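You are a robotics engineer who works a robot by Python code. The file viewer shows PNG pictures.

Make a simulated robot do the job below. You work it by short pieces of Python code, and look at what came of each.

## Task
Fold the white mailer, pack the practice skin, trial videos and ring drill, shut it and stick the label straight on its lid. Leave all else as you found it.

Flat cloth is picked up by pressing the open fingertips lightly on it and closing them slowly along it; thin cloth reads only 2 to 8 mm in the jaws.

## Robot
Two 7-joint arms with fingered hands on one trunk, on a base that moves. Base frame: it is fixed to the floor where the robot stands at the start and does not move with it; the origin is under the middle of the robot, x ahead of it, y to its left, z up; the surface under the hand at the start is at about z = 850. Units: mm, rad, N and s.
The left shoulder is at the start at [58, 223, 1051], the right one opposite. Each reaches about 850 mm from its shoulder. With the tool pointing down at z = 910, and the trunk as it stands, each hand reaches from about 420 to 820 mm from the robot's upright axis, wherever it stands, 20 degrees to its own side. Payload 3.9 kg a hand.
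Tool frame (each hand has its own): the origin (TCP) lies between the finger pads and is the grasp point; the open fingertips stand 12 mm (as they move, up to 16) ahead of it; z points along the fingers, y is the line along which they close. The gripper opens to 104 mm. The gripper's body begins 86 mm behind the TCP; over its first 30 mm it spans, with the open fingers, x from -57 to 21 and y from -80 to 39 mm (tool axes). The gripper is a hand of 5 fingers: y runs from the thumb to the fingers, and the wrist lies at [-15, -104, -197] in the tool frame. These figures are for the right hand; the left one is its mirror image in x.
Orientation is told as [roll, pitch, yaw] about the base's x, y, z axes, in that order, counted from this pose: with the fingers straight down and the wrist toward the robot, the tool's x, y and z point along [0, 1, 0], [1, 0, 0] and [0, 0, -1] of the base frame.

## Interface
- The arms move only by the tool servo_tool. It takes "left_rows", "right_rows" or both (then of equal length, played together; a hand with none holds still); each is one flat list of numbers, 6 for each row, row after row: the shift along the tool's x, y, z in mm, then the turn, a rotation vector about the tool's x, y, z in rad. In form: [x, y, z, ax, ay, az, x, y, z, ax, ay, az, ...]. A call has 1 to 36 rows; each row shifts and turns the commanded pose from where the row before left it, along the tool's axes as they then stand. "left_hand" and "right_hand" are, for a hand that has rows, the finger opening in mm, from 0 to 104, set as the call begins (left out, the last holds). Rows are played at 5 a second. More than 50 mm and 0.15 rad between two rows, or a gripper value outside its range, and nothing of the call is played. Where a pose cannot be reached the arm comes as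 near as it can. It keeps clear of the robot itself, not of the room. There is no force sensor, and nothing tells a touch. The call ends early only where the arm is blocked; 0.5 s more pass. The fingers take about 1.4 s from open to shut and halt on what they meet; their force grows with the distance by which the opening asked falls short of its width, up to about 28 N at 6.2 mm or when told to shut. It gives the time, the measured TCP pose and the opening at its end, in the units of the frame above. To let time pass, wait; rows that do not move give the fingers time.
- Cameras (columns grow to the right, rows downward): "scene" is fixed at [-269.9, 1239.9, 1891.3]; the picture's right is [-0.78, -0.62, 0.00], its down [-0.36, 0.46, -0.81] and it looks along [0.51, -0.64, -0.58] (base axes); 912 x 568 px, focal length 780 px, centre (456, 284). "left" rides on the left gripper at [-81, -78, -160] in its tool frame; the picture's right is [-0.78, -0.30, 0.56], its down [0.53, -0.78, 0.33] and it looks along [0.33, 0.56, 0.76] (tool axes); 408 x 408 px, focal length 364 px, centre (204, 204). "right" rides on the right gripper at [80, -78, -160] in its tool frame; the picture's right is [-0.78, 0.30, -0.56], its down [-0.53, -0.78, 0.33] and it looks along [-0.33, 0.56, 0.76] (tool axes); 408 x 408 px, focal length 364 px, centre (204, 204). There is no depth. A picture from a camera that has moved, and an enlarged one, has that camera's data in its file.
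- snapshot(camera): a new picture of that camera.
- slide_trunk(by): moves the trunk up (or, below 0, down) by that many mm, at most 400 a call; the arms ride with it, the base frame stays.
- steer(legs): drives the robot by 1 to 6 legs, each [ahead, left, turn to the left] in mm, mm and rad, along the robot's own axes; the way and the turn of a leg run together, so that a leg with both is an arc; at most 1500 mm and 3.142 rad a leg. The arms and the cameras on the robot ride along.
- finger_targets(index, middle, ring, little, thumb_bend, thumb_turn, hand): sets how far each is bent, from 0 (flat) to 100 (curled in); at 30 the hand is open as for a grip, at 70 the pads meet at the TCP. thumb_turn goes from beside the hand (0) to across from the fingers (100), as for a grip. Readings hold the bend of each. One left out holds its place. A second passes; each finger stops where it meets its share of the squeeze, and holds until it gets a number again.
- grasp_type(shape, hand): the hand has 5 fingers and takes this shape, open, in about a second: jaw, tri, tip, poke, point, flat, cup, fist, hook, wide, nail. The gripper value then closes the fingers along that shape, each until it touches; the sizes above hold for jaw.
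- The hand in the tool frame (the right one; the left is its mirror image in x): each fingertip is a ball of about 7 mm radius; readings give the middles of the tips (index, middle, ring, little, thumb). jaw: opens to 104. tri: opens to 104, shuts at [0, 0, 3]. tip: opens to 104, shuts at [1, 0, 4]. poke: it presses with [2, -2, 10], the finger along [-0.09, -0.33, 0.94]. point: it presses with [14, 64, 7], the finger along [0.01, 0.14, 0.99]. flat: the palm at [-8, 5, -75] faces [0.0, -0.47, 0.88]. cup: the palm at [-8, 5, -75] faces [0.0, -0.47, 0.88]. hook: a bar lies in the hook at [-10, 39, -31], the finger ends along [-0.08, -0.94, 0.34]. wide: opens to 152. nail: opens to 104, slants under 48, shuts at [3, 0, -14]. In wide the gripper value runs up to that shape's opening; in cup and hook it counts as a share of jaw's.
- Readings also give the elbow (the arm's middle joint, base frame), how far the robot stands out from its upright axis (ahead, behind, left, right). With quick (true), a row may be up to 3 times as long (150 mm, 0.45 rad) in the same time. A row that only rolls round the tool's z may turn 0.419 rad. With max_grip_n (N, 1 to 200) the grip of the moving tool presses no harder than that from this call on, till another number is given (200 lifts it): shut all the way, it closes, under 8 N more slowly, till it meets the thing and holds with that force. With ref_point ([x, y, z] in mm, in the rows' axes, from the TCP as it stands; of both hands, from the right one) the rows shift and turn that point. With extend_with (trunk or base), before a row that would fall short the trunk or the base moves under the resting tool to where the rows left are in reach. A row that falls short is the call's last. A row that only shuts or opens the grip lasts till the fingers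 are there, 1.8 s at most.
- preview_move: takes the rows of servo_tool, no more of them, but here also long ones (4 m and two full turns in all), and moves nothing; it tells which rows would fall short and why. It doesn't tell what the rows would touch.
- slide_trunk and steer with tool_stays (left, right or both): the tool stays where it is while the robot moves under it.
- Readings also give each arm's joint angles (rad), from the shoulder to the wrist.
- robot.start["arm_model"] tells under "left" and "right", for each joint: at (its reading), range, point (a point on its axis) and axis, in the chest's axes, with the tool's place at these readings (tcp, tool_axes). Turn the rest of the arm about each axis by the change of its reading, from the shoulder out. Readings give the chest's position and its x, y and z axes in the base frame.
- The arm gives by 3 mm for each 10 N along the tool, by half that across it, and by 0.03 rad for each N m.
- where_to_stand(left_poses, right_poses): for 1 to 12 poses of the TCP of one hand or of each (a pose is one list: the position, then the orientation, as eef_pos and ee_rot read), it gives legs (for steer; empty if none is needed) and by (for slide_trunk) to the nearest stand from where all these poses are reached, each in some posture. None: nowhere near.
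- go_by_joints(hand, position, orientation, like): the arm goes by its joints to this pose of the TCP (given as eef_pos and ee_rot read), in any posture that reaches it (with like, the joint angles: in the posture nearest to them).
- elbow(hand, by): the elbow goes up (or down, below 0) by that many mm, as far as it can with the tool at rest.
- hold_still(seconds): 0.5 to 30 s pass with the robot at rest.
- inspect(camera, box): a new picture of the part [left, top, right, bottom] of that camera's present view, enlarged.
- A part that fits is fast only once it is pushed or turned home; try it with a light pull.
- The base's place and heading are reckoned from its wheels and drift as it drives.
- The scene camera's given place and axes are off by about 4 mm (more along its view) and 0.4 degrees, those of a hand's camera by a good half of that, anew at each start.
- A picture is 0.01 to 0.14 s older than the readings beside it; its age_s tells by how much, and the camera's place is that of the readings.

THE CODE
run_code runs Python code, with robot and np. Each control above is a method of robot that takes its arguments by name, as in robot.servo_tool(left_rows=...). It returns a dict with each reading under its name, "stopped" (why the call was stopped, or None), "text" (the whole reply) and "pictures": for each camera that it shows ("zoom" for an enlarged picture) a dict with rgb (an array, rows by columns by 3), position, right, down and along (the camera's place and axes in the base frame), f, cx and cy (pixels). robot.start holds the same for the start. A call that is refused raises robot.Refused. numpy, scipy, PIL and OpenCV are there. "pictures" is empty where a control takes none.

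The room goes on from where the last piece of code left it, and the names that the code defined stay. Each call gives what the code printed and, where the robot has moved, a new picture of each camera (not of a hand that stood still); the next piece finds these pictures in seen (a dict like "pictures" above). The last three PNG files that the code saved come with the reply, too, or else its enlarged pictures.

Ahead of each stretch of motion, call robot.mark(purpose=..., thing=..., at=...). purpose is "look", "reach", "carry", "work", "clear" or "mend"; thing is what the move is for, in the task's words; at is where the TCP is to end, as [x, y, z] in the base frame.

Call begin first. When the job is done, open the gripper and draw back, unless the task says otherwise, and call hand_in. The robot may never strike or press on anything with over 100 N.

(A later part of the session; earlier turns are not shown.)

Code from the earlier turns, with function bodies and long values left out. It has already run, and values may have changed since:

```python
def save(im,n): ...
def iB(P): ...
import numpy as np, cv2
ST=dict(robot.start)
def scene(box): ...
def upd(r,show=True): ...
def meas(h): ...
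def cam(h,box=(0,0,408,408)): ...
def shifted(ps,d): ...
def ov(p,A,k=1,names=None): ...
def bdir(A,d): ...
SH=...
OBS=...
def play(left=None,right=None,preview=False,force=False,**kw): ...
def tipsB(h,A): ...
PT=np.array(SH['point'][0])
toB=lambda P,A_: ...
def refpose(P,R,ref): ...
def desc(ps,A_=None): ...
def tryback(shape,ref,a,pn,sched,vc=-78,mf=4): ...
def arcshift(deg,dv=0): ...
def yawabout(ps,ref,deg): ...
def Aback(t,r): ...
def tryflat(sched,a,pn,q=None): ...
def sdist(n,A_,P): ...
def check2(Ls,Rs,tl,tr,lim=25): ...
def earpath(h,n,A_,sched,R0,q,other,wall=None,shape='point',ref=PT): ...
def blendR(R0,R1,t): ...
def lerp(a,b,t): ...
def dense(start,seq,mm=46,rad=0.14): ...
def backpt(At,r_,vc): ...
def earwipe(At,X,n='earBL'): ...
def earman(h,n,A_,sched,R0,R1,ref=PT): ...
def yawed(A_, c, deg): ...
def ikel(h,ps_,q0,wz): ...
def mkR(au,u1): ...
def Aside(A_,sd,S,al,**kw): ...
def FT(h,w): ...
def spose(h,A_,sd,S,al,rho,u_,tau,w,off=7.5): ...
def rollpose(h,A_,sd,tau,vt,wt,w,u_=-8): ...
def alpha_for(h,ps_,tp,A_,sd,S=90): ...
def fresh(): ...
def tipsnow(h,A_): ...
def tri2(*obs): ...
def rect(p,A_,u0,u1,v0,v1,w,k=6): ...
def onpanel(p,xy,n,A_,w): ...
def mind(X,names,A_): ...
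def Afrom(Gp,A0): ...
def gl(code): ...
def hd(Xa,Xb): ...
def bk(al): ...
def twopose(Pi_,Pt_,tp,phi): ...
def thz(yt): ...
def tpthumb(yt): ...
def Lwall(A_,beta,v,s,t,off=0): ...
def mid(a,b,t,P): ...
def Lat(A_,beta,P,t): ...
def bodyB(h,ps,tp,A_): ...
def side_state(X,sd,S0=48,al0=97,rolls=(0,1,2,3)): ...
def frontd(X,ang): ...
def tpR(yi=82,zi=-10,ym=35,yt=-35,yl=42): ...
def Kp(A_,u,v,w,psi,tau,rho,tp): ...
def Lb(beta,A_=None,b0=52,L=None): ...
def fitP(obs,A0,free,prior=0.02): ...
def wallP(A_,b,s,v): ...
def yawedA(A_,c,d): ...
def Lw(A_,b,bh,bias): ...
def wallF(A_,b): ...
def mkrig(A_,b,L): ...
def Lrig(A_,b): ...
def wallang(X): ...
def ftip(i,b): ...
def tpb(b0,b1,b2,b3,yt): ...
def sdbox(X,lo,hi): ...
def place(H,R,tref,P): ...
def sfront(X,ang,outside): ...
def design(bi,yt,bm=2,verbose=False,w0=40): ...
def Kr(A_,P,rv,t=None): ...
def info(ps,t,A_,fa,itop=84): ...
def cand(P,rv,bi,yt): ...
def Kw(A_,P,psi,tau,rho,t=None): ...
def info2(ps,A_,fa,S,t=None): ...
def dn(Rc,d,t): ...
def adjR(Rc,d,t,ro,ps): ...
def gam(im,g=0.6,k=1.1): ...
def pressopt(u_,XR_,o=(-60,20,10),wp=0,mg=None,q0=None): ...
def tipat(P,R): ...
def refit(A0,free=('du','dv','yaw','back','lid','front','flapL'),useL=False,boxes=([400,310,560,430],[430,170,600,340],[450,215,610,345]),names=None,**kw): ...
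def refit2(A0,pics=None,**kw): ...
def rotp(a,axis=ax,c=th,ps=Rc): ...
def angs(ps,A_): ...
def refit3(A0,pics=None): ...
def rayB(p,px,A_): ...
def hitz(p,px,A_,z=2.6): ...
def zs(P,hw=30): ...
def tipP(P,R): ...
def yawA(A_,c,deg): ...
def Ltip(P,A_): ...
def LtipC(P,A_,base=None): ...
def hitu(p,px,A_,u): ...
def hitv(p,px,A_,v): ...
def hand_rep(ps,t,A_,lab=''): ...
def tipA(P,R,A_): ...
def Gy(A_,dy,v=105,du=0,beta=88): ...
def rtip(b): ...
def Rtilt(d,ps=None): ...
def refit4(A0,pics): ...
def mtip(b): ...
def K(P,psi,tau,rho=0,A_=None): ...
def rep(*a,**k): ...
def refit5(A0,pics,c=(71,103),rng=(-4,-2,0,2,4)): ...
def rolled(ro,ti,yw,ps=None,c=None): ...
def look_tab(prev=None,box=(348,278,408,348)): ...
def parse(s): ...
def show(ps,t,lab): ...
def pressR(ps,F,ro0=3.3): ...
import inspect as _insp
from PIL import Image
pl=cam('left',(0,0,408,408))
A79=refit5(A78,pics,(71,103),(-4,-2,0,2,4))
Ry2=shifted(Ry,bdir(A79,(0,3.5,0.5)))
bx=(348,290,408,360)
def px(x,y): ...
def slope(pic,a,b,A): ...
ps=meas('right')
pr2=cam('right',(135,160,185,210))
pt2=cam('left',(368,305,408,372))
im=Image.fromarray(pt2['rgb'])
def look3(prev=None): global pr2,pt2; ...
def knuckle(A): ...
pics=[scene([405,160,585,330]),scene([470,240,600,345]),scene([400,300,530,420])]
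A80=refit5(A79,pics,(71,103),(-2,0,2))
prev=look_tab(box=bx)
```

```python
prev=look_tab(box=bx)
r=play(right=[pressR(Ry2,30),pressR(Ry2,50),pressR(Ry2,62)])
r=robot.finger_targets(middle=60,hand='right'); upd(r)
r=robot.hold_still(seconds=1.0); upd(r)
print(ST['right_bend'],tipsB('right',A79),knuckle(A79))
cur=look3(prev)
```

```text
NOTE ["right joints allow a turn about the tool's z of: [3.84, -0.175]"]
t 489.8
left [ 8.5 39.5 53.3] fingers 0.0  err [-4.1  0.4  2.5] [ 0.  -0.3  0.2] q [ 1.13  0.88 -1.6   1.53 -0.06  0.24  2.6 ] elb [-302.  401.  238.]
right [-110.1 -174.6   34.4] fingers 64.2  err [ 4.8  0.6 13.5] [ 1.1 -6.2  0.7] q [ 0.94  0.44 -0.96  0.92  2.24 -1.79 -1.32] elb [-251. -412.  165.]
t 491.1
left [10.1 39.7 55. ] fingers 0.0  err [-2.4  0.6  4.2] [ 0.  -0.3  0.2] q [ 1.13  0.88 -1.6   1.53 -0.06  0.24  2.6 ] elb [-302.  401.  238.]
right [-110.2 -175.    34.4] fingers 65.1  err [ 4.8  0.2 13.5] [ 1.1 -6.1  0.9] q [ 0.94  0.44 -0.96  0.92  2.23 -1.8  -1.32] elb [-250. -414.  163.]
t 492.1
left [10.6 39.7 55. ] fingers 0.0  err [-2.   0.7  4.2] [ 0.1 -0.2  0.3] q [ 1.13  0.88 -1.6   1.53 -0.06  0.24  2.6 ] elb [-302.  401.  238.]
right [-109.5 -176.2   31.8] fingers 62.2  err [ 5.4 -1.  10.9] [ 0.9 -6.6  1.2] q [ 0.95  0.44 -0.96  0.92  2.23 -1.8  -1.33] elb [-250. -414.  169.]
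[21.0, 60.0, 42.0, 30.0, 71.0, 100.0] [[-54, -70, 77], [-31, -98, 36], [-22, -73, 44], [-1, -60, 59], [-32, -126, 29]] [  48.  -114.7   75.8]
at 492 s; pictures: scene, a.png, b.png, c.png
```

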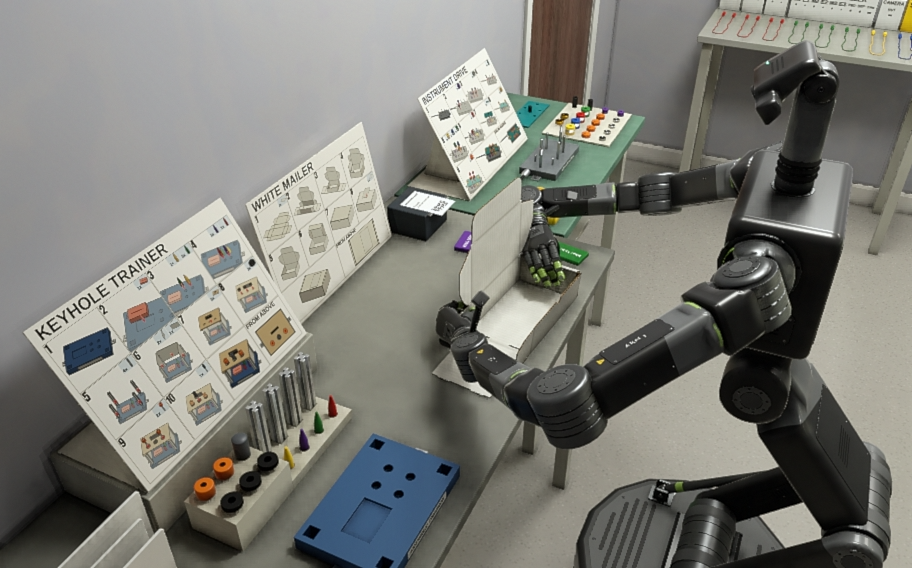

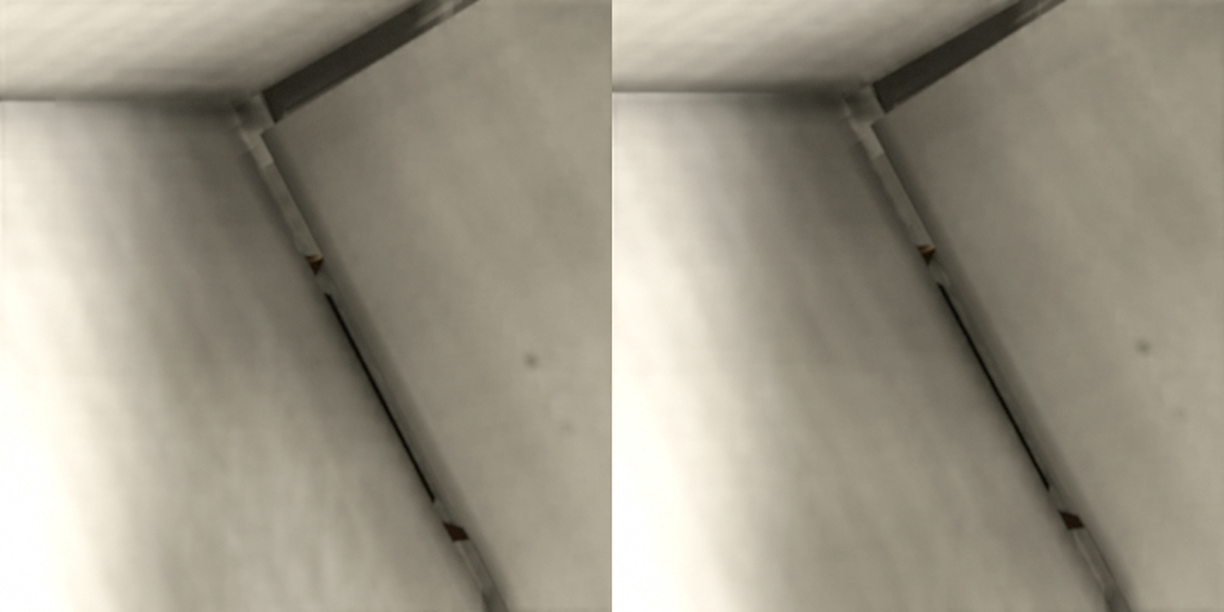

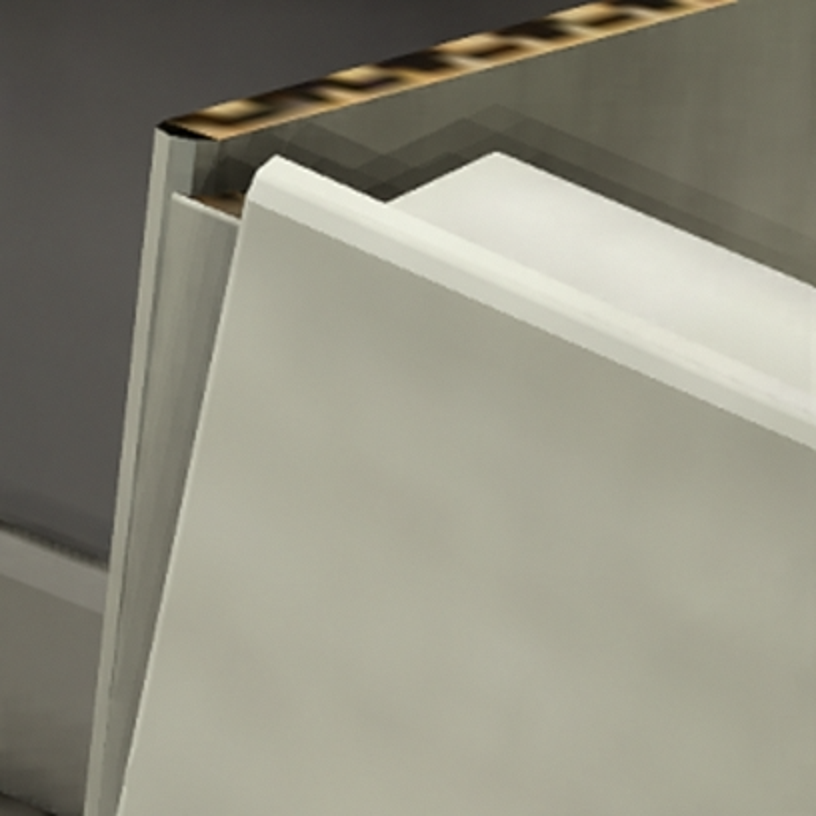

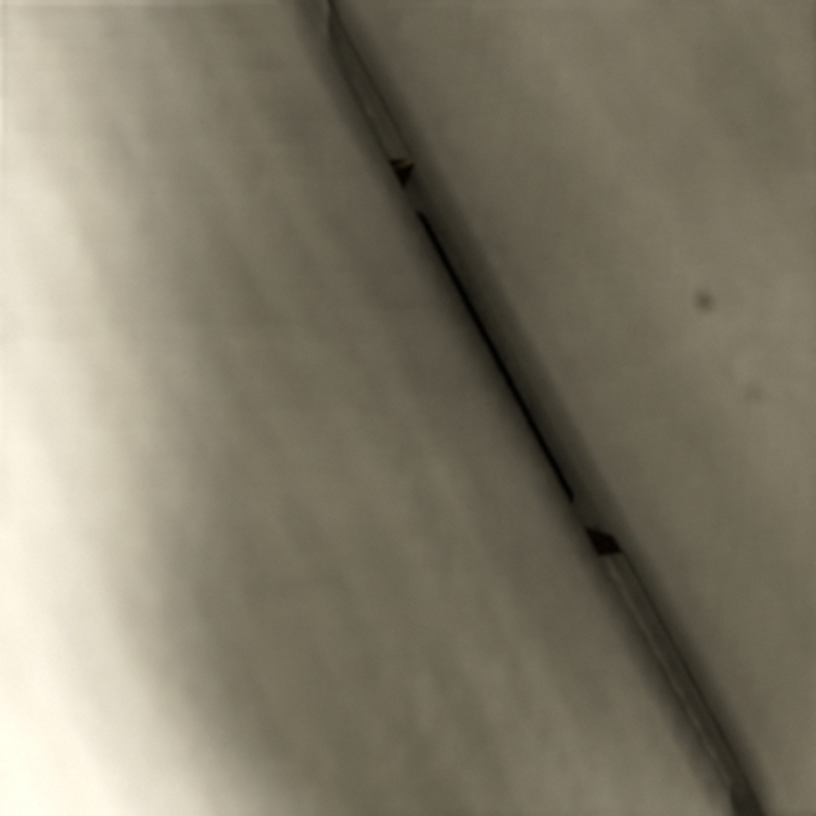

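```python
prev=look_tab(box=bx)
r=play(right=[pressR(Ry2,35),pressR(Ry2,12),pressR(Ry2,0),shifted(Ry2,bdir(A79,(2,-1,1.5)))])
print(ST['right_bend'],tipsB('right',A79),knuckle(A79))
cur=look3(prev)
```

```text
NOTE ["right joints allow a turn about the tool's z of: [4.538, -0.524]"]
t 493.4
left [11.6 40.8 54. ] fingers 0.0  err [-0.9  1.7  3.2] [ 0.  -0.3  0.2] q [ 1.13  0.89 -1.6   1.54 -0.06  0.24  2.6 ] elb [-302.  401.  239.]
right [-111.1 -174.8   34.3] fingers 58.8  err [ 1.9  1.7 -1.8] [ 0.2 -0.1  0.4] q [ 0.92  0.51 -0.94  1.08  2.18 -1.71 -1.3 ] elb [-262. -432.  163.]
[21.0, 60.0, 42.0, 30.0, 73.0, 100.0] [[-58, -67, 77], [-33, -97, 38], [-24, -72, 46], [-5, -59, 62], [-34, -124, 35]] [  41.9 -113.8   85.3]
at 493 s; pictures: scene, right, a.png, b.png, c.png
```

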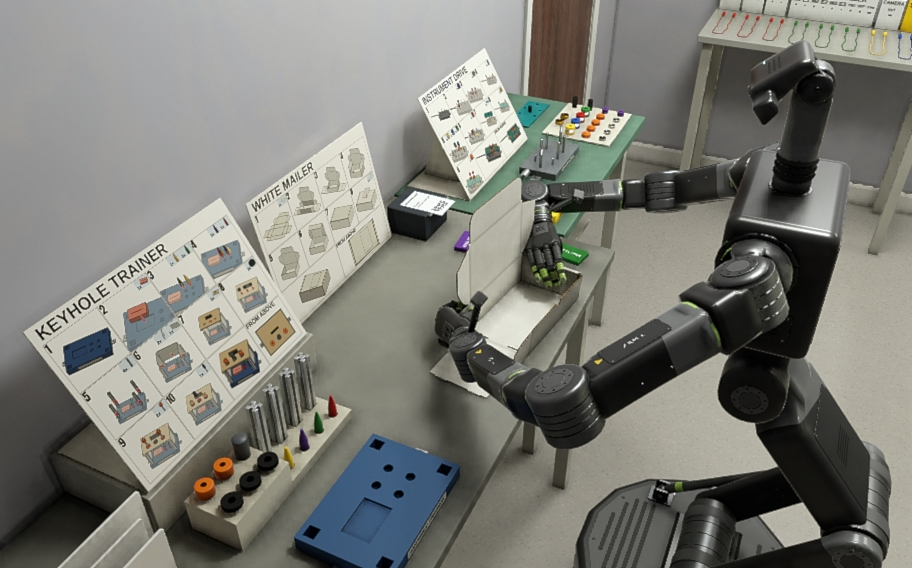

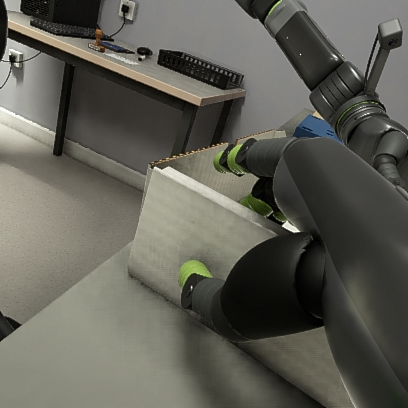

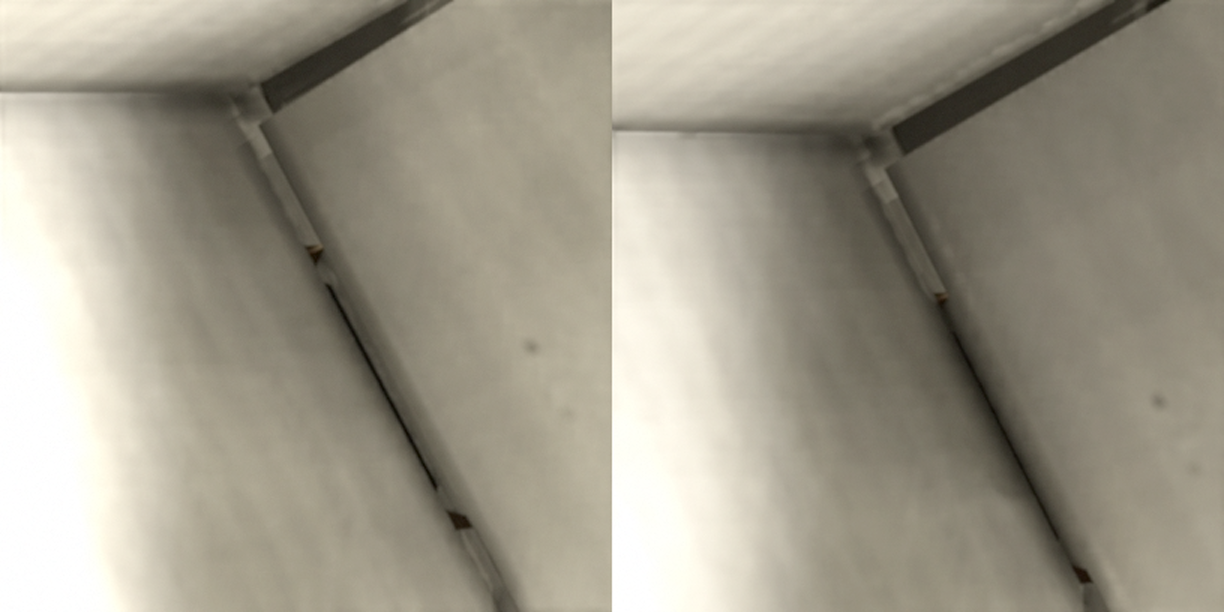

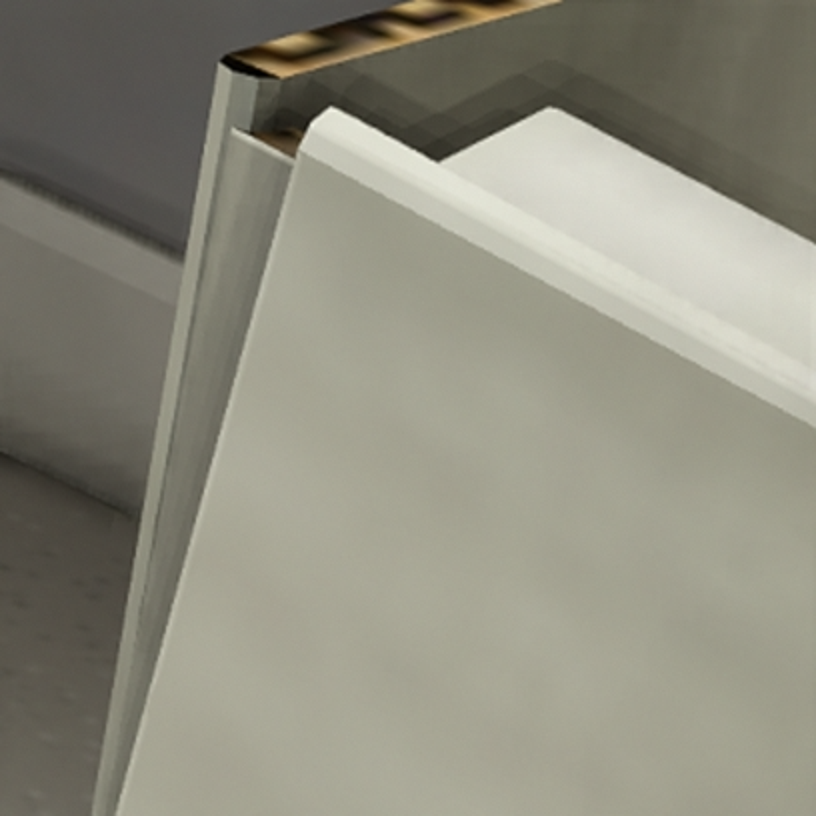

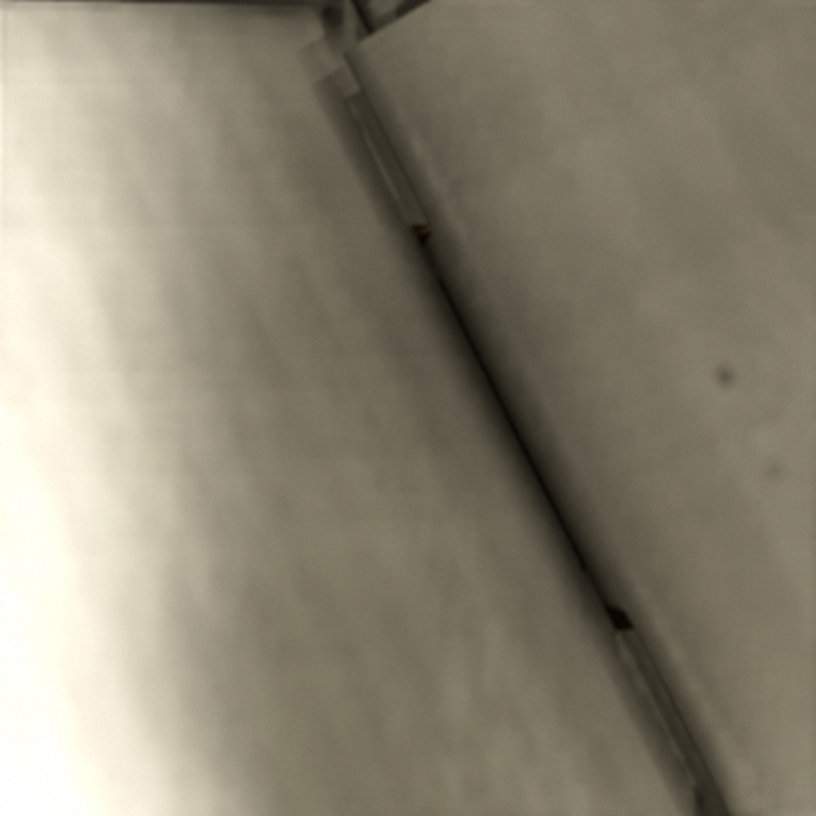

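```python
import linecache
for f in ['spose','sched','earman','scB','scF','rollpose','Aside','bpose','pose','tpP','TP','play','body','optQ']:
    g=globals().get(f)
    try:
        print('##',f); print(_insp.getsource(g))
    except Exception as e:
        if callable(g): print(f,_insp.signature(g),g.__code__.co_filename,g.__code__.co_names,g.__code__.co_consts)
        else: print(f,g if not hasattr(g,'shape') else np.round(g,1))
Image.fromarray(pl['rgb']).resize((50,50)).save('a.png')
```

```text
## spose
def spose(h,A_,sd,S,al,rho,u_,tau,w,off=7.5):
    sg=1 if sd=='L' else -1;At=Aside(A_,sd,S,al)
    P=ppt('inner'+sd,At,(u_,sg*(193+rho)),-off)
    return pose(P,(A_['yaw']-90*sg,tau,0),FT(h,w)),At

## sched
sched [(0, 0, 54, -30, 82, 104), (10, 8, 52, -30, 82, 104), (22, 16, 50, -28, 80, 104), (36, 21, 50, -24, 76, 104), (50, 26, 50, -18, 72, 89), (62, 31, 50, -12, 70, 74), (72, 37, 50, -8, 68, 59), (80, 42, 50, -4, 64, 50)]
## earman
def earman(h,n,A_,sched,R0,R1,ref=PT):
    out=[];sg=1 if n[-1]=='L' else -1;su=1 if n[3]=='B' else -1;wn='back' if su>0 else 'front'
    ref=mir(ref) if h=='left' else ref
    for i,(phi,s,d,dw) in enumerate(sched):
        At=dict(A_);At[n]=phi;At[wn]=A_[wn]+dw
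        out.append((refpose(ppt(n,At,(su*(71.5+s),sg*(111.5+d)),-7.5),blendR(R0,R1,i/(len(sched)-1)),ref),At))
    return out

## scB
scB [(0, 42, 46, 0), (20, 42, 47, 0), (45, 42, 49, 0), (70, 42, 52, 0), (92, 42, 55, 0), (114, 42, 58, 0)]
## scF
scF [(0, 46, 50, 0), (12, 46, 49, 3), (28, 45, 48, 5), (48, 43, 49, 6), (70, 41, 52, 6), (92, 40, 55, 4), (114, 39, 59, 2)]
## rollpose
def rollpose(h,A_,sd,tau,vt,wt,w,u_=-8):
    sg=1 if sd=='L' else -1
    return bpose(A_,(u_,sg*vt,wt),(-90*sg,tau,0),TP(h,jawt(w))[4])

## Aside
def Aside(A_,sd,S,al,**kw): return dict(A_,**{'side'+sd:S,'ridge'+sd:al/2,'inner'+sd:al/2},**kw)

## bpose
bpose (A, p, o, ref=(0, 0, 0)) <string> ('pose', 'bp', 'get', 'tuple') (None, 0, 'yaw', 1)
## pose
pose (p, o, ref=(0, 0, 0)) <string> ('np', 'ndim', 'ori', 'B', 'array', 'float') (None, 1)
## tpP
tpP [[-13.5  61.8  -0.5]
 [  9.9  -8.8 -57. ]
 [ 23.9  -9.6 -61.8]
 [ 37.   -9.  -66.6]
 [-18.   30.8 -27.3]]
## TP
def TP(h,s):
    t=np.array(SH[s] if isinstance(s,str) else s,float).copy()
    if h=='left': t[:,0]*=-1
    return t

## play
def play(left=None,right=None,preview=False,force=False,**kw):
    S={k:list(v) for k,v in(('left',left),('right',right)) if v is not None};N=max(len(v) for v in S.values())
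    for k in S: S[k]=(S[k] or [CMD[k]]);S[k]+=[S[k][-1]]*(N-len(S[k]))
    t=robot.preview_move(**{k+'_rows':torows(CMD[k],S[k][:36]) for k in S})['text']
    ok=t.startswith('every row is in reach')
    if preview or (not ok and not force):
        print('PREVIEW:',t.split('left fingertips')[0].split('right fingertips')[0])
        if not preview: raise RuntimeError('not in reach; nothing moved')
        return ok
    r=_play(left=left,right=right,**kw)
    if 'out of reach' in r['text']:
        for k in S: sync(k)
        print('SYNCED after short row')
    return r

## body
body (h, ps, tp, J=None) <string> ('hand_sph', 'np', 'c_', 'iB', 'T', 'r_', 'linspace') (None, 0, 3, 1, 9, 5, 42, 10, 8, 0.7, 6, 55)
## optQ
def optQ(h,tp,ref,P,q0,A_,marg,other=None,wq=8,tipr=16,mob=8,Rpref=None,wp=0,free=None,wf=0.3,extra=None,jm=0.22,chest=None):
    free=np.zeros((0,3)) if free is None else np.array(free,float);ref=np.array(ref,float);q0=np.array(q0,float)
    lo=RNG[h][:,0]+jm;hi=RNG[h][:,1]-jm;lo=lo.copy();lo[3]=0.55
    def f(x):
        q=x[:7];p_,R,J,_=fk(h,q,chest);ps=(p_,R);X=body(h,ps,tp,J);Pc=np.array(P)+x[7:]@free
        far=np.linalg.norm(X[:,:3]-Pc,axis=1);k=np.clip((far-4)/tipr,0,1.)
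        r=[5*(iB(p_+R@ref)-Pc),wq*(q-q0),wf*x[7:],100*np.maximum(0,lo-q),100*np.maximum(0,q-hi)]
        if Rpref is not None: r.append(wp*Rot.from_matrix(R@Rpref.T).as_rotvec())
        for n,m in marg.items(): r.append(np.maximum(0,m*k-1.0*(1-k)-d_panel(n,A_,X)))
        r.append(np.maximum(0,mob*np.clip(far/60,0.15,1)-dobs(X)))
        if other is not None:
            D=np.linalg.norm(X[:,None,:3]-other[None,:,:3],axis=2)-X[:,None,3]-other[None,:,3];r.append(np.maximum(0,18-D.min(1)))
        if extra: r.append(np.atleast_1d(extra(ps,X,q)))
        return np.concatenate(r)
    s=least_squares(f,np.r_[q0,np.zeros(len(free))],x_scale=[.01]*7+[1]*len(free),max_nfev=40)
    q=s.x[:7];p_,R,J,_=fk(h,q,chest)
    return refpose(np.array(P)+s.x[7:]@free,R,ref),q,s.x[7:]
at 493 s; pictures: a.png
```

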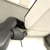

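```python
keys=[k for k in linecache.cache if k.startswith('code')]
print(len(keys),keys[:3],keys[-3:])
src={k:''.join(linecache.cache[k][2]) for k in keys}
for k in keys:
    s=src[k]
    tags=[t for t in ('earman(','spose(','rollpose(','yawA(','play(') if t in s]
    if any(t in tags for t in ('earman(','spose(','rollpose(','yawA(')): print(k,len(s),tags)
Image.fromarray(pl['rgb']).resize((50,50)).save('a.png')
```

```text
430 ['code0', 'code1', 'code2'] ['code427', 'code428', 'code429']
code133 1110 ['earman(']
code148 1106 ['earman(', 'play(']
code151 900 ['earman(', 'play(']
code154 924 ['spose(', 'play(']
code162 1039 ['rollpose(', 'play(']
code164 530 ['rollpose(', 'play(']
code354 469 ['yawA(']
code355 345 ['yawA(']
code362 610 ['yawA(']
code366 595 ['yawA(']
code367 771 ['yawA(', 'play(']
code368 587 ['yawA(', 'play(']
code369 378 ['yawA(', 'play(']
code370 537 ['yawA(']
code371 1297 ['yawA(']
code372 491 ['yawA(']
code373 1118 ['yawA(', 'play(']
code374 820 ['yawA(']
code376 495 ['yawA(']
code387 765 ['yawA(']
code429 407 ['earman(', 'spose(', 'rollpose(', 'yawA(', 'play(']
at 493 s; pictures: a.png
```

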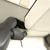

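```python
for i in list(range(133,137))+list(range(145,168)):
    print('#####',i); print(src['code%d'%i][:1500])
Image.fromarray(pl['rgb']).resize((50,50)).save('a.png')
```

```text
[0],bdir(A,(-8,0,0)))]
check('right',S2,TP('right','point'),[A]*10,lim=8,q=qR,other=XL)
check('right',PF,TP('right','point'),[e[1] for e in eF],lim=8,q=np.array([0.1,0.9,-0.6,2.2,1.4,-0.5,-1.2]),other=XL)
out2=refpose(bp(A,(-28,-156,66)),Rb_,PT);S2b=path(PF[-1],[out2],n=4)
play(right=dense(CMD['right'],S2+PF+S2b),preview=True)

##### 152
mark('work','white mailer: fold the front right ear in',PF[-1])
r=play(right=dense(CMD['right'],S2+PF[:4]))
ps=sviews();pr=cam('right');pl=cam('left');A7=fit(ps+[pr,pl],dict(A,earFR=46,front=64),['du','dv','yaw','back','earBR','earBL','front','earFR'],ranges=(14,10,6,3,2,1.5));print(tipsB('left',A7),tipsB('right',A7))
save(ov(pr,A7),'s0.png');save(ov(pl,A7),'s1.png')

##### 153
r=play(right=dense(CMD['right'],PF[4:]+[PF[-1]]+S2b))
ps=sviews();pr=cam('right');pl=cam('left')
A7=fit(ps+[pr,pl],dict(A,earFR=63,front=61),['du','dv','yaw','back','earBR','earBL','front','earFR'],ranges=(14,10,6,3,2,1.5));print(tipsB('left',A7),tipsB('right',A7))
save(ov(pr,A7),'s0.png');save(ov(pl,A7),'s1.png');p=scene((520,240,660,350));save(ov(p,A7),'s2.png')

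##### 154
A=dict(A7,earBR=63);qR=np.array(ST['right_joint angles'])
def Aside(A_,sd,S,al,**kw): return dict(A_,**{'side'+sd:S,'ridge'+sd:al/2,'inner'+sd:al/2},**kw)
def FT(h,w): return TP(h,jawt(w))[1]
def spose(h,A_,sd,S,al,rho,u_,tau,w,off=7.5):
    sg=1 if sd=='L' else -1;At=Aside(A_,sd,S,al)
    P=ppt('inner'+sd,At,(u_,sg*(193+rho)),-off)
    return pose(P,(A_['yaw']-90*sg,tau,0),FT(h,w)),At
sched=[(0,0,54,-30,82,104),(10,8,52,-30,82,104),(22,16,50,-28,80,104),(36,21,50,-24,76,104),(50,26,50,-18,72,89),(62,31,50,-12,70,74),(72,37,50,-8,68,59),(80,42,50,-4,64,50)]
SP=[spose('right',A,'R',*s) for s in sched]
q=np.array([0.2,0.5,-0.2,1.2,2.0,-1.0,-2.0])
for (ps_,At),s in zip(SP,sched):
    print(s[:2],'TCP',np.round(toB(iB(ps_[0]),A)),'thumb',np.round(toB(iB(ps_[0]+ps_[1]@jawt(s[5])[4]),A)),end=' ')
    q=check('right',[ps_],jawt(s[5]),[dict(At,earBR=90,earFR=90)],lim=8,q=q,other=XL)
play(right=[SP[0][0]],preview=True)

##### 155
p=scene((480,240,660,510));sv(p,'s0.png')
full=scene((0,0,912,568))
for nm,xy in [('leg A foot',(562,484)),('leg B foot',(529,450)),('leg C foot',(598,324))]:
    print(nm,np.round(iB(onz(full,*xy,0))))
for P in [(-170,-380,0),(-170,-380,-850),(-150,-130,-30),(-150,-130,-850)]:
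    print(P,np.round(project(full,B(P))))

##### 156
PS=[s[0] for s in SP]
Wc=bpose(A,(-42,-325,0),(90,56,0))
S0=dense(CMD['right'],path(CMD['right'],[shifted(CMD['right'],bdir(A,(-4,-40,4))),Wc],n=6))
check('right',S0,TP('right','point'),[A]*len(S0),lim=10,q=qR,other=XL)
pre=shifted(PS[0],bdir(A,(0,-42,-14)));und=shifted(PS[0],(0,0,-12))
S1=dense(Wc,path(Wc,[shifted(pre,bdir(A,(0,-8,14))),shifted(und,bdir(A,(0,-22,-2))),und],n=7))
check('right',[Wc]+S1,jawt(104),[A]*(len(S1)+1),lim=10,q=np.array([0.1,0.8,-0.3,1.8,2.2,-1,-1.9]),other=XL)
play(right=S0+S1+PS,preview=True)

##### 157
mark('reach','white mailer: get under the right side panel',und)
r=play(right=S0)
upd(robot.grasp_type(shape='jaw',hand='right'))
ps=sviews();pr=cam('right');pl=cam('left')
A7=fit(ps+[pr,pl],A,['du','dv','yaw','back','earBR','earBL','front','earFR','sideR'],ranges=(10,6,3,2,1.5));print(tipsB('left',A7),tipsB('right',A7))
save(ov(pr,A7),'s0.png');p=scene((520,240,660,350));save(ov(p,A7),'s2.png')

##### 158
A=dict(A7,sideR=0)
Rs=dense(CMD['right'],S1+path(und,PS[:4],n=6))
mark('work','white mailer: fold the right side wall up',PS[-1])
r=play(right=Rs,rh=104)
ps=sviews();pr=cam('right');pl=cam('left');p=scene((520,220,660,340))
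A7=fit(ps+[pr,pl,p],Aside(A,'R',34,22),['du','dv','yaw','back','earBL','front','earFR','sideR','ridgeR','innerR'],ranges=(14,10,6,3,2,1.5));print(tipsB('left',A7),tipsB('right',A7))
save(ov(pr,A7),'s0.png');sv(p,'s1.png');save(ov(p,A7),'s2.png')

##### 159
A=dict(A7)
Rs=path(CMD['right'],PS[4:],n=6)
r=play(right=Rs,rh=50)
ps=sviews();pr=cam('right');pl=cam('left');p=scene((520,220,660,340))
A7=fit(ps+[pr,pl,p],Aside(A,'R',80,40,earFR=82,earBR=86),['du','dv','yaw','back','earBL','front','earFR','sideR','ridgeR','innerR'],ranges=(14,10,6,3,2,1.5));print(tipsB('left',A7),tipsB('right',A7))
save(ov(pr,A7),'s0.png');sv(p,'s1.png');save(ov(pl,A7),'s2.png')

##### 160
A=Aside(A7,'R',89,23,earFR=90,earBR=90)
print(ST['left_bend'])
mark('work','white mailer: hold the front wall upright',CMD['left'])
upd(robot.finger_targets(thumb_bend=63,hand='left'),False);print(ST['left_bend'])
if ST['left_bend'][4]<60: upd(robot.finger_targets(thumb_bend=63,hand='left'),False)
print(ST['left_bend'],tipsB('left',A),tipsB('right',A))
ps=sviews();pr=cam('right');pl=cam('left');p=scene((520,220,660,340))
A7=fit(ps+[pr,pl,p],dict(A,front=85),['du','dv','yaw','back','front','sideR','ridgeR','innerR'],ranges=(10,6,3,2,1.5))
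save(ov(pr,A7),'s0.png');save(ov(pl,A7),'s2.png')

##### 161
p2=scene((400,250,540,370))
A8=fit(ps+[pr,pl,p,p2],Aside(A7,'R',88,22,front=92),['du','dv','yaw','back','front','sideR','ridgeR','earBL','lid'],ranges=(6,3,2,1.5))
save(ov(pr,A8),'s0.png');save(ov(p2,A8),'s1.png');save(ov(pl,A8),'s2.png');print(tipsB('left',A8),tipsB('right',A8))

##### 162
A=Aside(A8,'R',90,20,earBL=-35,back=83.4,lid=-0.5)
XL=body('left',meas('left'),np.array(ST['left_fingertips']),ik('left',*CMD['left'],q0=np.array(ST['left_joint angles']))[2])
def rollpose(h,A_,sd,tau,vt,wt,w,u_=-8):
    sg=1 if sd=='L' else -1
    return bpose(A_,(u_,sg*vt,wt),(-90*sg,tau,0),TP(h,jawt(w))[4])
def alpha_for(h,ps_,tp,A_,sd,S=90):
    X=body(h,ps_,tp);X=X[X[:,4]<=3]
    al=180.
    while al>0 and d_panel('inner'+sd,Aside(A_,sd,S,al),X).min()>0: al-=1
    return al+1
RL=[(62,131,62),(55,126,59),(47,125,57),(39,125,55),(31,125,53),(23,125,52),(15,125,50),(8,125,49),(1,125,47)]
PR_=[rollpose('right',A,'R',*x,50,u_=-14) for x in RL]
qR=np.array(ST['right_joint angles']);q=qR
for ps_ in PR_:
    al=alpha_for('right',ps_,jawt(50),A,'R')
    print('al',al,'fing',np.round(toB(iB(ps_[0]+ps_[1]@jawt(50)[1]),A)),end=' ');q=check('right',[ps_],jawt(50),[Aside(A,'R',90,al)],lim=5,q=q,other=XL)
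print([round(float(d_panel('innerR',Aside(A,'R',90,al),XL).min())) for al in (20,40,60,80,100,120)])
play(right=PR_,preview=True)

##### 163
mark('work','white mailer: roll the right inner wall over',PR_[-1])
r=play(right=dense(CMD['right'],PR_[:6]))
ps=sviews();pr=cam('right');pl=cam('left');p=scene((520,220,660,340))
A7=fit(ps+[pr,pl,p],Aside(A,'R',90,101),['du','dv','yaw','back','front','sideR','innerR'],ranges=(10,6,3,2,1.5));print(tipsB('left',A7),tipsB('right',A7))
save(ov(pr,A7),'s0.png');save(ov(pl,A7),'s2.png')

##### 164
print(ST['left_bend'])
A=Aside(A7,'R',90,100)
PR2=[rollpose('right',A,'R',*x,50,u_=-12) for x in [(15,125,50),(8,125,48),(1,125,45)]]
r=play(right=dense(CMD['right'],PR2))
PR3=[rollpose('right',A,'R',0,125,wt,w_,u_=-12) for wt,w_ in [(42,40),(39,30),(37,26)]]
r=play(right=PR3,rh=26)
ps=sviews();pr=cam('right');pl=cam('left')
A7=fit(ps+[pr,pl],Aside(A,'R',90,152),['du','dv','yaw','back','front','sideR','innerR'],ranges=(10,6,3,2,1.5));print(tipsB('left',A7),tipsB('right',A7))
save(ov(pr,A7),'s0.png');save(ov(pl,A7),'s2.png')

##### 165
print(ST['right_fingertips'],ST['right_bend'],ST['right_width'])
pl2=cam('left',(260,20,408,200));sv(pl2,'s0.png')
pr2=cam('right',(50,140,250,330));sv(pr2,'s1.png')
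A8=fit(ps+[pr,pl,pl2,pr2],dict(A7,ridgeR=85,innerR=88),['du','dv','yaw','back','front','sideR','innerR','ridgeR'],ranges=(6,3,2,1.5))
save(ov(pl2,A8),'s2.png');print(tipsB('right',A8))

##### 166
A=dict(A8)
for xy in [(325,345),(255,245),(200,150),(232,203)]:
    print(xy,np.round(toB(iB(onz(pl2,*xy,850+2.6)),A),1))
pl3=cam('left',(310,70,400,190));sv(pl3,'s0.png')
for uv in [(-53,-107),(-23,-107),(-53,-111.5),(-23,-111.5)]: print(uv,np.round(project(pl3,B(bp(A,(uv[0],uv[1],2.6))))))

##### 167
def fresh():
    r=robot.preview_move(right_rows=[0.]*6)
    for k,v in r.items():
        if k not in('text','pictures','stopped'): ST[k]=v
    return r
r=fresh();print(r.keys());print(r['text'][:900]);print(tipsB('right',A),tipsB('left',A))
at 493 s; pictures: a.png
```

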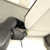

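```python
for i in [133,148,149,151]:
    print('#####',i); print(src['code%d'%i][:1500])
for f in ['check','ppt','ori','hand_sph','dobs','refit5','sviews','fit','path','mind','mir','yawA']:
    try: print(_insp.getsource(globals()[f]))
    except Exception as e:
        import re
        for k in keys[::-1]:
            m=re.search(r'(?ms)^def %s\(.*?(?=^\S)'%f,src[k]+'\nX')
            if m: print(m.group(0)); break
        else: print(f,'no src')
print(OBS); print(SH.keys()); print(PT)
Image.fromarray(pl['rgb']).resize((50,50)).save('a.png')
```

```text
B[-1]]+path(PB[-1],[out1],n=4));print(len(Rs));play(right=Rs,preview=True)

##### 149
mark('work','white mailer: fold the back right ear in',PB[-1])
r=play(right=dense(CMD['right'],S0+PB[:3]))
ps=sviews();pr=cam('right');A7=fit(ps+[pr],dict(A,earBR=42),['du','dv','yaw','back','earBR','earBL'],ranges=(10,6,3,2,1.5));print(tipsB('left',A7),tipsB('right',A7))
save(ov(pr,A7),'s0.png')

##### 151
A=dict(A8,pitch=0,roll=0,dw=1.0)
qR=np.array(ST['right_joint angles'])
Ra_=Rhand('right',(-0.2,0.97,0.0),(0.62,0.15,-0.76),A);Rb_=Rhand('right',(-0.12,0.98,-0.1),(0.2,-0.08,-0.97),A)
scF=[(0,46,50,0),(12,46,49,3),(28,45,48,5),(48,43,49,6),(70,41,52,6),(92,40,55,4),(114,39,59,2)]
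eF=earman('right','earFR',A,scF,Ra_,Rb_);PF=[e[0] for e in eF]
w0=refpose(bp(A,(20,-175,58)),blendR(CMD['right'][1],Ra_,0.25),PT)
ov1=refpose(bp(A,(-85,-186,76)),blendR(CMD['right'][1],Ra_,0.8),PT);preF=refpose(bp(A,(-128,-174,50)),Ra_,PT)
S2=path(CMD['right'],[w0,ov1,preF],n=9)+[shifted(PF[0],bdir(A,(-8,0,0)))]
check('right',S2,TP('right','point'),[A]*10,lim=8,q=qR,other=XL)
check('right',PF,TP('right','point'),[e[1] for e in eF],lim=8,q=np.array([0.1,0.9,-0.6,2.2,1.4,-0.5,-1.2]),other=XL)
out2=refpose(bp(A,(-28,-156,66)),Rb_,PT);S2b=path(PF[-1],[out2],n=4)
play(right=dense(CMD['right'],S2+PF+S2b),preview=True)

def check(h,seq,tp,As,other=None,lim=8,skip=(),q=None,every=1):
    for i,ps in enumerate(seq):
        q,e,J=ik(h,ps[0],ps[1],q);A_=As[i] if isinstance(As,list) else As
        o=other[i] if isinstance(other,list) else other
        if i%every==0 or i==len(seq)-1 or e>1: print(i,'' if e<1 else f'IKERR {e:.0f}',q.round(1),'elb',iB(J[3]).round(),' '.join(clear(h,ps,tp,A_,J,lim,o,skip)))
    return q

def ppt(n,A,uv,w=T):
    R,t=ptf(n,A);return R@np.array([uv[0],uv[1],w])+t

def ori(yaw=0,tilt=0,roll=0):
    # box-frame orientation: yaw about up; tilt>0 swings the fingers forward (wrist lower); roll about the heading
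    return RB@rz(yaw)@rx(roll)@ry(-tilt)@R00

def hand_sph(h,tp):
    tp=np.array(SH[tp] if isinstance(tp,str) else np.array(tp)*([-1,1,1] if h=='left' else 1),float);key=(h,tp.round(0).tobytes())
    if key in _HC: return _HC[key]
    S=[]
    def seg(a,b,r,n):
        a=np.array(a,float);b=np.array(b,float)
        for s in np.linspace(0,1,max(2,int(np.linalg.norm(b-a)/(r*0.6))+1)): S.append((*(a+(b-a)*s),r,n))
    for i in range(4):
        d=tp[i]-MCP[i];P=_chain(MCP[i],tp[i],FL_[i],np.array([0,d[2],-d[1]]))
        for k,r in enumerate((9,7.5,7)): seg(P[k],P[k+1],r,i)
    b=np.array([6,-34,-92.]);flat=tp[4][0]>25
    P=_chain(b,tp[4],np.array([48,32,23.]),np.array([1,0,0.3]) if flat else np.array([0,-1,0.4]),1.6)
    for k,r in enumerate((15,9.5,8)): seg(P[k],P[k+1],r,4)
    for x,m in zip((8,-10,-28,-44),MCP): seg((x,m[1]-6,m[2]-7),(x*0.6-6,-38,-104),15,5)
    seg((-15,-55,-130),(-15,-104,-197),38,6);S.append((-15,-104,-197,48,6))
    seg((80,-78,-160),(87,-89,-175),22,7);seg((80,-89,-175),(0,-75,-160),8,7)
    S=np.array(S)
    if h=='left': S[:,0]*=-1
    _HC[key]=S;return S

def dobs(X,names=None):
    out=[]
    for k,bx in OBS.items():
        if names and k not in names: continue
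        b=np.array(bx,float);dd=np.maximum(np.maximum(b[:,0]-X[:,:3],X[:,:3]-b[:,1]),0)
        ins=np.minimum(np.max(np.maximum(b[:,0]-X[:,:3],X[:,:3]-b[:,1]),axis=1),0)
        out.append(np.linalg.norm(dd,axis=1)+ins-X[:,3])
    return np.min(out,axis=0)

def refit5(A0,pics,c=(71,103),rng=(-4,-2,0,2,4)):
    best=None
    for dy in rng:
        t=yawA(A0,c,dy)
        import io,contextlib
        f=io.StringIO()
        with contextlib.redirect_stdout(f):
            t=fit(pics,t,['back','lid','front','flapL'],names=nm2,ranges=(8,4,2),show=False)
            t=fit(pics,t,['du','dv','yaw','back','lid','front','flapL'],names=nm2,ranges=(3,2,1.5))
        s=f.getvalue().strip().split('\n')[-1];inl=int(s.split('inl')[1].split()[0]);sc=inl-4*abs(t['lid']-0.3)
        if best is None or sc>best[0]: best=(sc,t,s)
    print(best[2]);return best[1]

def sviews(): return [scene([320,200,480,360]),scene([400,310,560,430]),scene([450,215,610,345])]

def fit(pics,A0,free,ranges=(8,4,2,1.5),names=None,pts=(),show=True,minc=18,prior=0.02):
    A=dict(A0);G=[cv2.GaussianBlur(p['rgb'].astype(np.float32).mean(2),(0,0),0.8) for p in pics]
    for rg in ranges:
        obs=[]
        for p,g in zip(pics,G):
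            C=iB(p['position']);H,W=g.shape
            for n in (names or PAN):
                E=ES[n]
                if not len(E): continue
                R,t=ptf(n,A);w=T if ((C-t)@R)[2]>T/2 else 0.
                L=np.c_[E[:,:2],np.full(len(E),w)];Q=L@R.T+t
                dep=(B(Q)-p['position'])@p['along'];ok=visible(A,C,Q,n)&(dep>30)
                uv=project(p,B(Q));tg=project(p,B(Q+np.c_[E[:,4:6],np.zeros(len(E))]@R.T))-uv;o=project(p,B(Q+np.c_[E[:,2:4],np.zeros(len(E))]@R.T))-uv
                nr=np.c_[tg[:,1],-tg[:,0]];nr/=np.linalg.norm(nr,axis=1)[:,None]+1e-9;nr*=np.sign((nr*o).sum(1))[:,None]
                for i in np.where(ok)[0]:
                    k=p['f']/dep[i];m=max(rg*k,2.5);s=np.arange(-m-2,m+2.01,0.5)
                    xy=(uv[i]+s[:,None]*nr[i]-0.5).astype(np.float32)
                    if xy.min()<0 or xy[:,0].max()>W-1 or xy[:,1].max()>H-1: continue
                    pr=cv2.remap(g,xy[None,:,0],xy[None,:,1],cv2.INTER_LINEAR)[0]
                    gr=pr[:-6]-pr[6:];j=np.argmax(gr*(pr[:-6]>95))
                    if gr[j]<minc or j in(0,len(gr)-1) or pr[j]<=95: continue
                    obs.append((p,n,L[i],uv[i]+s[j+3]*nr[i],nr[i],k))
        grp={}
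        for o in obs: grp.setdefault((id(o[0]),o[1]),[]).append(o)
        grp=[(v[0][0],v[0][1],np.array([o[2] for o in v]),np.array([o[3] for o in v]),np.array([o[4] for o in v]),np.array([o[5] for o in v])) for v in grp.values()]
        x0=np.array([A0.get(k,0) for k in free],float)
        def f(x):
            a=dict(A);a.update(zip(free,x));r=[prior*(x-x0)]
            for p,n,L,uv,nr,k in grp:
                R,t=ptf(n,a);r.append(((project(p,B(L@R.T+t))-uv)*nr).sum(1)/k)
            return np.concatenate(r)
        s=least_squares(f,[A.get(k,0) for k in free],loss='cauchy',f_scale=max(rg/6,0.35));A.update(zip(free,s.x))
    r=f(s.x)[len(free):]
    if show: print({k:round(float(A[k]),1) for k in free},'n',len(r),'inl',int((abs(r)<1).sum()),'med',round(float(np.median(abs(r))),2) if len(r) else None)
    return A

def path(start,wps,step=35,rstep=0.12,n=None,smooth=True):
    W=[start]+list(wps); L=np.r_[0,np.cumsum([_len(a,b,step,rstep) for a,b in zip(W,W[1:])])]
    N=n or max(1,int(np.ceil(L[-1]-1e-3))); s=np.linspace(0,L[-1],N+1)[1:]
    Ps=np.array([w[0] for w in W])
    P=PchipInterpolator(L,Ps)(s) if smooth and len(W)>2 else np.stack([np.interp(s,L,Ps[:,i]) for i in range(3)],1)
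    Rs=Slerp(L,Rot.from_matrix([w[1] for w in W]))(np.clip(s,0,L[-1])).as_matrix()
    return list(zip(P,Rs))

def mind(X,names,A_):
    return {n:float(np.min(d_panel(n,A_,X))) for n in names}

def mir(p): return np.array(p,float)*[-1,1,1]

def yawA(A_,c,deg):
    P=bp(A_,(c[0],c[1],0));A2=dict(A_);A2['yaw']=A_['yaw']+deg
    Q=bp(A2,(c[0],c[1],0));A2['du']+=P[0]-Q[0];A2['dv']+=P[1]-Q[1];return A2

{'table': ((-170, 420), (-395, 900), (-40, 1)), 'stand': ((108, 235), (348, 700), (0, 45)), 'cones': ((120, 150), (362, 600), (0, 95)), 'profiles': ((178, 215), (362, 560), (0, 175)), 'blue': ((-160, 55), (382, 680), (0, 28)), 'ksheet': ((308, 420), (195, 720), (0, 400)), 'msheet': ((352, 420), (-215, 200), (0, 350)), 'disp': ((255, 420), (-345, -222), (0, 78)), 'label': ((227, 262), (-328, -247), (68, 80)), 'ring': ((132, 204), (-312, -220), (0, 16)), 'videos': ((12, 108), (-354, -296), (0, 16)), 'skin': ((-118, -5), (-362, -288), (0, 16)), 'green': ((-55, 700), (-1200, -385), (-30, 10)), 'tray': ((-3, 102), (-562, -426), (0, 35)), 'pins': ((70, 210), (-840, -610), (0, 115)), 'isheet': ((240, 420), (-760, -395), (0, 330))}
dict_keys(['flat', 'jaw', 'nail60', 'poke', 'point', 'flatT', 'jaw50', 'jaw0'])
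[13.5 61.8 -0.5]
at 493 s; pictures: a.png
```

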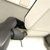

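```python
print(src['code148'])
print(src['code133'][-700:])
import re
def getsrc(f):
    for k in keys[::-1]:
        m=re.search(r'(?ms)^def %s\(.*?(?=^\S)'%f,src[k]+'\nX')
        if m: return m.group(0)
for f in ['Rhand','clear','Lwall','Lb','ik','grip','ptf']: print(getsrc(f))
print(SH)
pics=[scene([405,160,585,330]),scene([470,240,600,345]),scene([400,300,530,420])]
A81=refit5(A80,pics,(71,103),(-2,0,2))
A81.update(sideR=90,ridgeR=85,innerR=95)
print(tipsB('right',A81),tipsB('left',A81))
save(ov(scene([400,170,620,420]),A81),'a.png')
```

```text
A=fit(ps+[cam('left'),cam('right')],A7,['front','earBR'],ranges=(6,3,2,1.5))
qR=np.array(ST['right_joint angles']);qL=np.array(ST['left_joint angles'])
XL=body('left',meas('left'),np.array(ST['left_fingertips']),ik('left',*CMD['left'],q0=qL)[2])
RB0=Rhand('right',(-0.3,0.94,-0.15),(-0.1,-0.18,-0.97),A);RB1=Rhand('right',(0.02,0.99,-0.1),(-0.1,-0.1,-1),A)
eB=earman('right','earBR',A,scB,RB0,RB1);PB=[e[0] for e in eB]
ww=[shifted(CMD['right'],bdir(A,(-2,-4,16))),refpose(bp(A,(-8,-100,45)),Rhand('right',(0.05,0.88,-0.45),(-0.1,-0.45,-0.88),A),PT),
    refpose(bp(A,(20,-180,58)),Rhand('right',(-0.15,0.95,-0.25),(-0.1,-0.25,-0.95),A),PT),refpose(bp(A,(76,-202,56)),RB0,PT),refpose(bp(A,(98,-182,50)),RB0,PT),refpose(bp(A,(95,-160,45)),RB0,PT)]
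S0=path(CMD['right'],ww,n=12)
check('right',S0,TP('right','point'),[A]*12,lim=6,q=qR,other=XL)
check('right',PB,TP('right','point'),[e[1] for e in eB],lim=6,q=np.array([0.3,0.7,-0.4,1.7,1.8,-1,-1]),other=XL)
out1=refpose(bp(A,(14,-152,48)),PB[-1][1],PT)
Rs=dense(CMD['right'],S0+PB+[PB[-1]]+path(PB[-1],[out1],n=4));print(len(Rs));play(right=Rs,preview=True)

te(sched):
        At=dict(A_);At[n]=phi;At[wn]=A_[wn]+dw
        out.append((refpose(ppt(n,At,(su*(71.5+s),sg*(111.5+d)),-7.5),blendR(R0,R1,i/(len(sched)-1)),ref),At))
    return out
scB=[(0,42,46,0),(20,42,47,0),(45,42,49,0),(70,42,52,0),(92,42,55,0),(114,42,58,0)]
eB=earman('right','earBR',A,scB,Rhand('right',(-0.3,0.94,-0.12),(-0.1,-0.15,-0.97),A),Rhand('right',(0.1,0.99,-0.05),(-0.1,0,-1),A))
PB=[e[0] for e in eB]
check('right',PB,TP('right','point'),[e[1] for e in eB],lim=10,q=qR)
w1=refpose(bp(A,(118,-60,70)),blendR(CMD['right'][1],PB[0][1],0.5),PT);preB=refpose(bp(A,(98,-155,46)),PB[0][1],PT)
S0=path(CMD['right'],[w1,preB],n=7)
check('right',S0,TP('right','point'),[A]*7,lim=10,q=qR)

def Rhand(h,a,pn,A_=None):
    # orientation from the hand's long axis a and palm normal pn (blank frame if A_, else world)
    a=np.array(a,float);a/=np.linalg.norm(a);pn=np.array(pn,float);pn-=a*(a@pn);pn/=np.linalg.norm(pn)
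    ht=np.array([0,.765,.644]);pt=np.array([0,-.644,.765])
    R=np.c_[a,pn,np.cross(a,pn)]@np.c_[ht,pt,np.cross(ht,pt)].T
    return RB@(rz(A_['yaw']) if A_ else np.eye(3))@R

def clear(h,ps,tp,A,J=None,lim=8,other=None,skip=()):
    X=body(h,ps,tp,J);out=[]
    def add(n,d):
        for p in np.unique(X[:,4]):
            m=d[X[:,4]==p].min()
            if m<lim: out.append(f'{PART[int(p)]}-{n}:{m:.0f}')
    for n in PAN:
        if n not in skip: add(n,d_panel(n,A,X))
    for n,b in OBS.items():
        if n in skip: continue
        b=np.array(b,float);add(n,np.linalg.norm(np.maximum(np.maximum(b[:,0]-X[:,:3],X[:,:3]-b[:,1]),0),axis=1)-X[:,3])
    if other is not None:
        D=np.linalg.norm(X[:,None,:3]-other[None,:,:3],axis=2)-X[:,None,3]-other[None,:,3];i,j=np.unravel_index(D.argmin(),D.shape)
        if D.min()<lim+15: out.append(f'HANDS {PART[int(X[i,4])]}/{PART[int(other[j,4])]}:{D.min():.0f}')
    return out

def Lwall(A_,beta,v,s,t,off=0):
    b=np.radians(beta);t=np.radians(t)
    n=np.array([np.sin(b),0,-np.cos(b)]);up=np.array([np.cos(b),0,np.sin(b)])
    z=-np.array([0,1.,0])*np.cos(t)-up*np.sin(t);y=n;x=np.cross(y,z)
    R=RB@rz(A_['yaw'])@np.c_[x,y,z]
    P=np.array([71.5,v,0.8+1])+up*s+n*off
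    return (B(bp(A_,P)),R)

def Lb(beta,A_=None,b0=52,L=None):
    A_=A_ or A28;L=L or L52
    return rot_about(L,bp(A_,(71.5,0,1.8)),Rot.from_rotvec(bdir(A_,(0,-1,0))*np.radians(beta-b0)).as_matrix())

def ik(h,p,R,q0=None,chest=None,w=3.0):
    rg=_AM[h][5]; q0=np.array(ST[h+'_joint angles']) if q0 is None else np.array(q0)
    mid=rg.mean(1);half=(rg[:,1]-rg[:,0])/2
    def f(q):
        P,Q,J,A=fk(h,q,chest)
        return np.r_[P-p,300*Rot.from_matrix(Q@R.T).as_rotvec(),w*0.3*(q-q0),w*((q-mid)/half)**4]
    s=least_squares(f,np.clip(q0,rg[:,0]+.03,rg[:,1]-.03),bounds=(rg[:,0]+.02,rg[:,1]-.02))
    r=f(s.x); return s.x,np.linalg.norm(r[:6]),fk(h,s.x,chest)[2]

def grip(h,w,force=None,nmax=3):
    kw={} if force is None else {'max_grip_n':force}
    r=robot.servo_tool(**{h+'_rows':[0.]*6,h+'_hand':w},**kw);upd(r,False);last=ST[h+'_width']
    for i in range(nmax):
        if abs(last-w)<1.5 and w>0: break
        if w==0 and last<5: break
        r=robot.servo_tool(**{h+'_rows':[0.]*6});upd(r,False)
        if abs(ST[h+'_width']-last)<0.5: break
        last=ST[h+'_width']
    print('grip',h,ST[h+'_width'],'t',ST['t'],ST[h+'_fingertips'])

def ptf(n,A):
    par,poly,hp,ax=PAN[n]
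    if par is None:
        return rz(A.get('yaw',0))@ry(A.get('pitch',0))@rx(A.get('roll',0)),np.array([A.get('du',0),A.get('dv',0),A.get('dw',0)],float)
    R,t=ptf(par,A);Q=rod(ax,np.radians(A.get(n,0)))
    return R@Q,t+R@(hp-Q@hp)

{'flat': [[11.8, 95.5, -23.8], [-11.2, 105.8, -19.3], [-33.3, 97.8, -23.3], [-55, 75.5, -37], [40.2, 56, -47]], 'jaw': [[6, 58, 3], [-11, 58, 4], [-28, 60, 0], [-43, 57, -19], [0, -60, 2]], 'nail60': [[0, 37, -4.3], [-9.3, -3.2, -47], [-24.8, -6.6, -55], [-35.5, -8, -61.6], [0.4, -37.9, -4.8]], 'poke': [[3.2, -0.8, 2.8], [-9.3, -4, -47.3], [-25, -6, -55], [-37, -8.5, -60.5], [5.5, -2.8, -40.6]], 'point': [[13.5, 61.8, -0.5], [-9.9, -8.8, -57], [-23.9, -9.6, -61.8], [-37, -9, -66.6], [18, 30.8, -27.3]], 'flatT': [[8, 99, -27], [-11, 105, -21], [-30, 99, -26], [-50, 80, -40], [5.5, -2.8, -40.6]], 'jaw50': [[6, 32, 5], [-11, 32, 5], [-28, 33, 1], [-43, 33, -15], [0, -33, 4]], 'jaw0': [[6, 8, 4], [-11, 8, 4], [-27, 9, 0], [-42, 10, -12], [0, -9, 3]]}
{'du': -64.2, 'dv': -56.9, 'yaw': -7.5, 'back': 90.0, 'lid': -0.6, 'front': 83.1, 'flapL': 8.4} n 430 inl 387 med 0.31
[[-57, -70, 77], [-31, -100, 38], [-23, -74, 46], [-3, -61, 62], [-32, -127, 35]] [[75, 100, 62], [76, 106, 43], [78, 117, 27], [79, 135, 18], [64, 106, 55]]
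at 493 s; pictures: a.png
```

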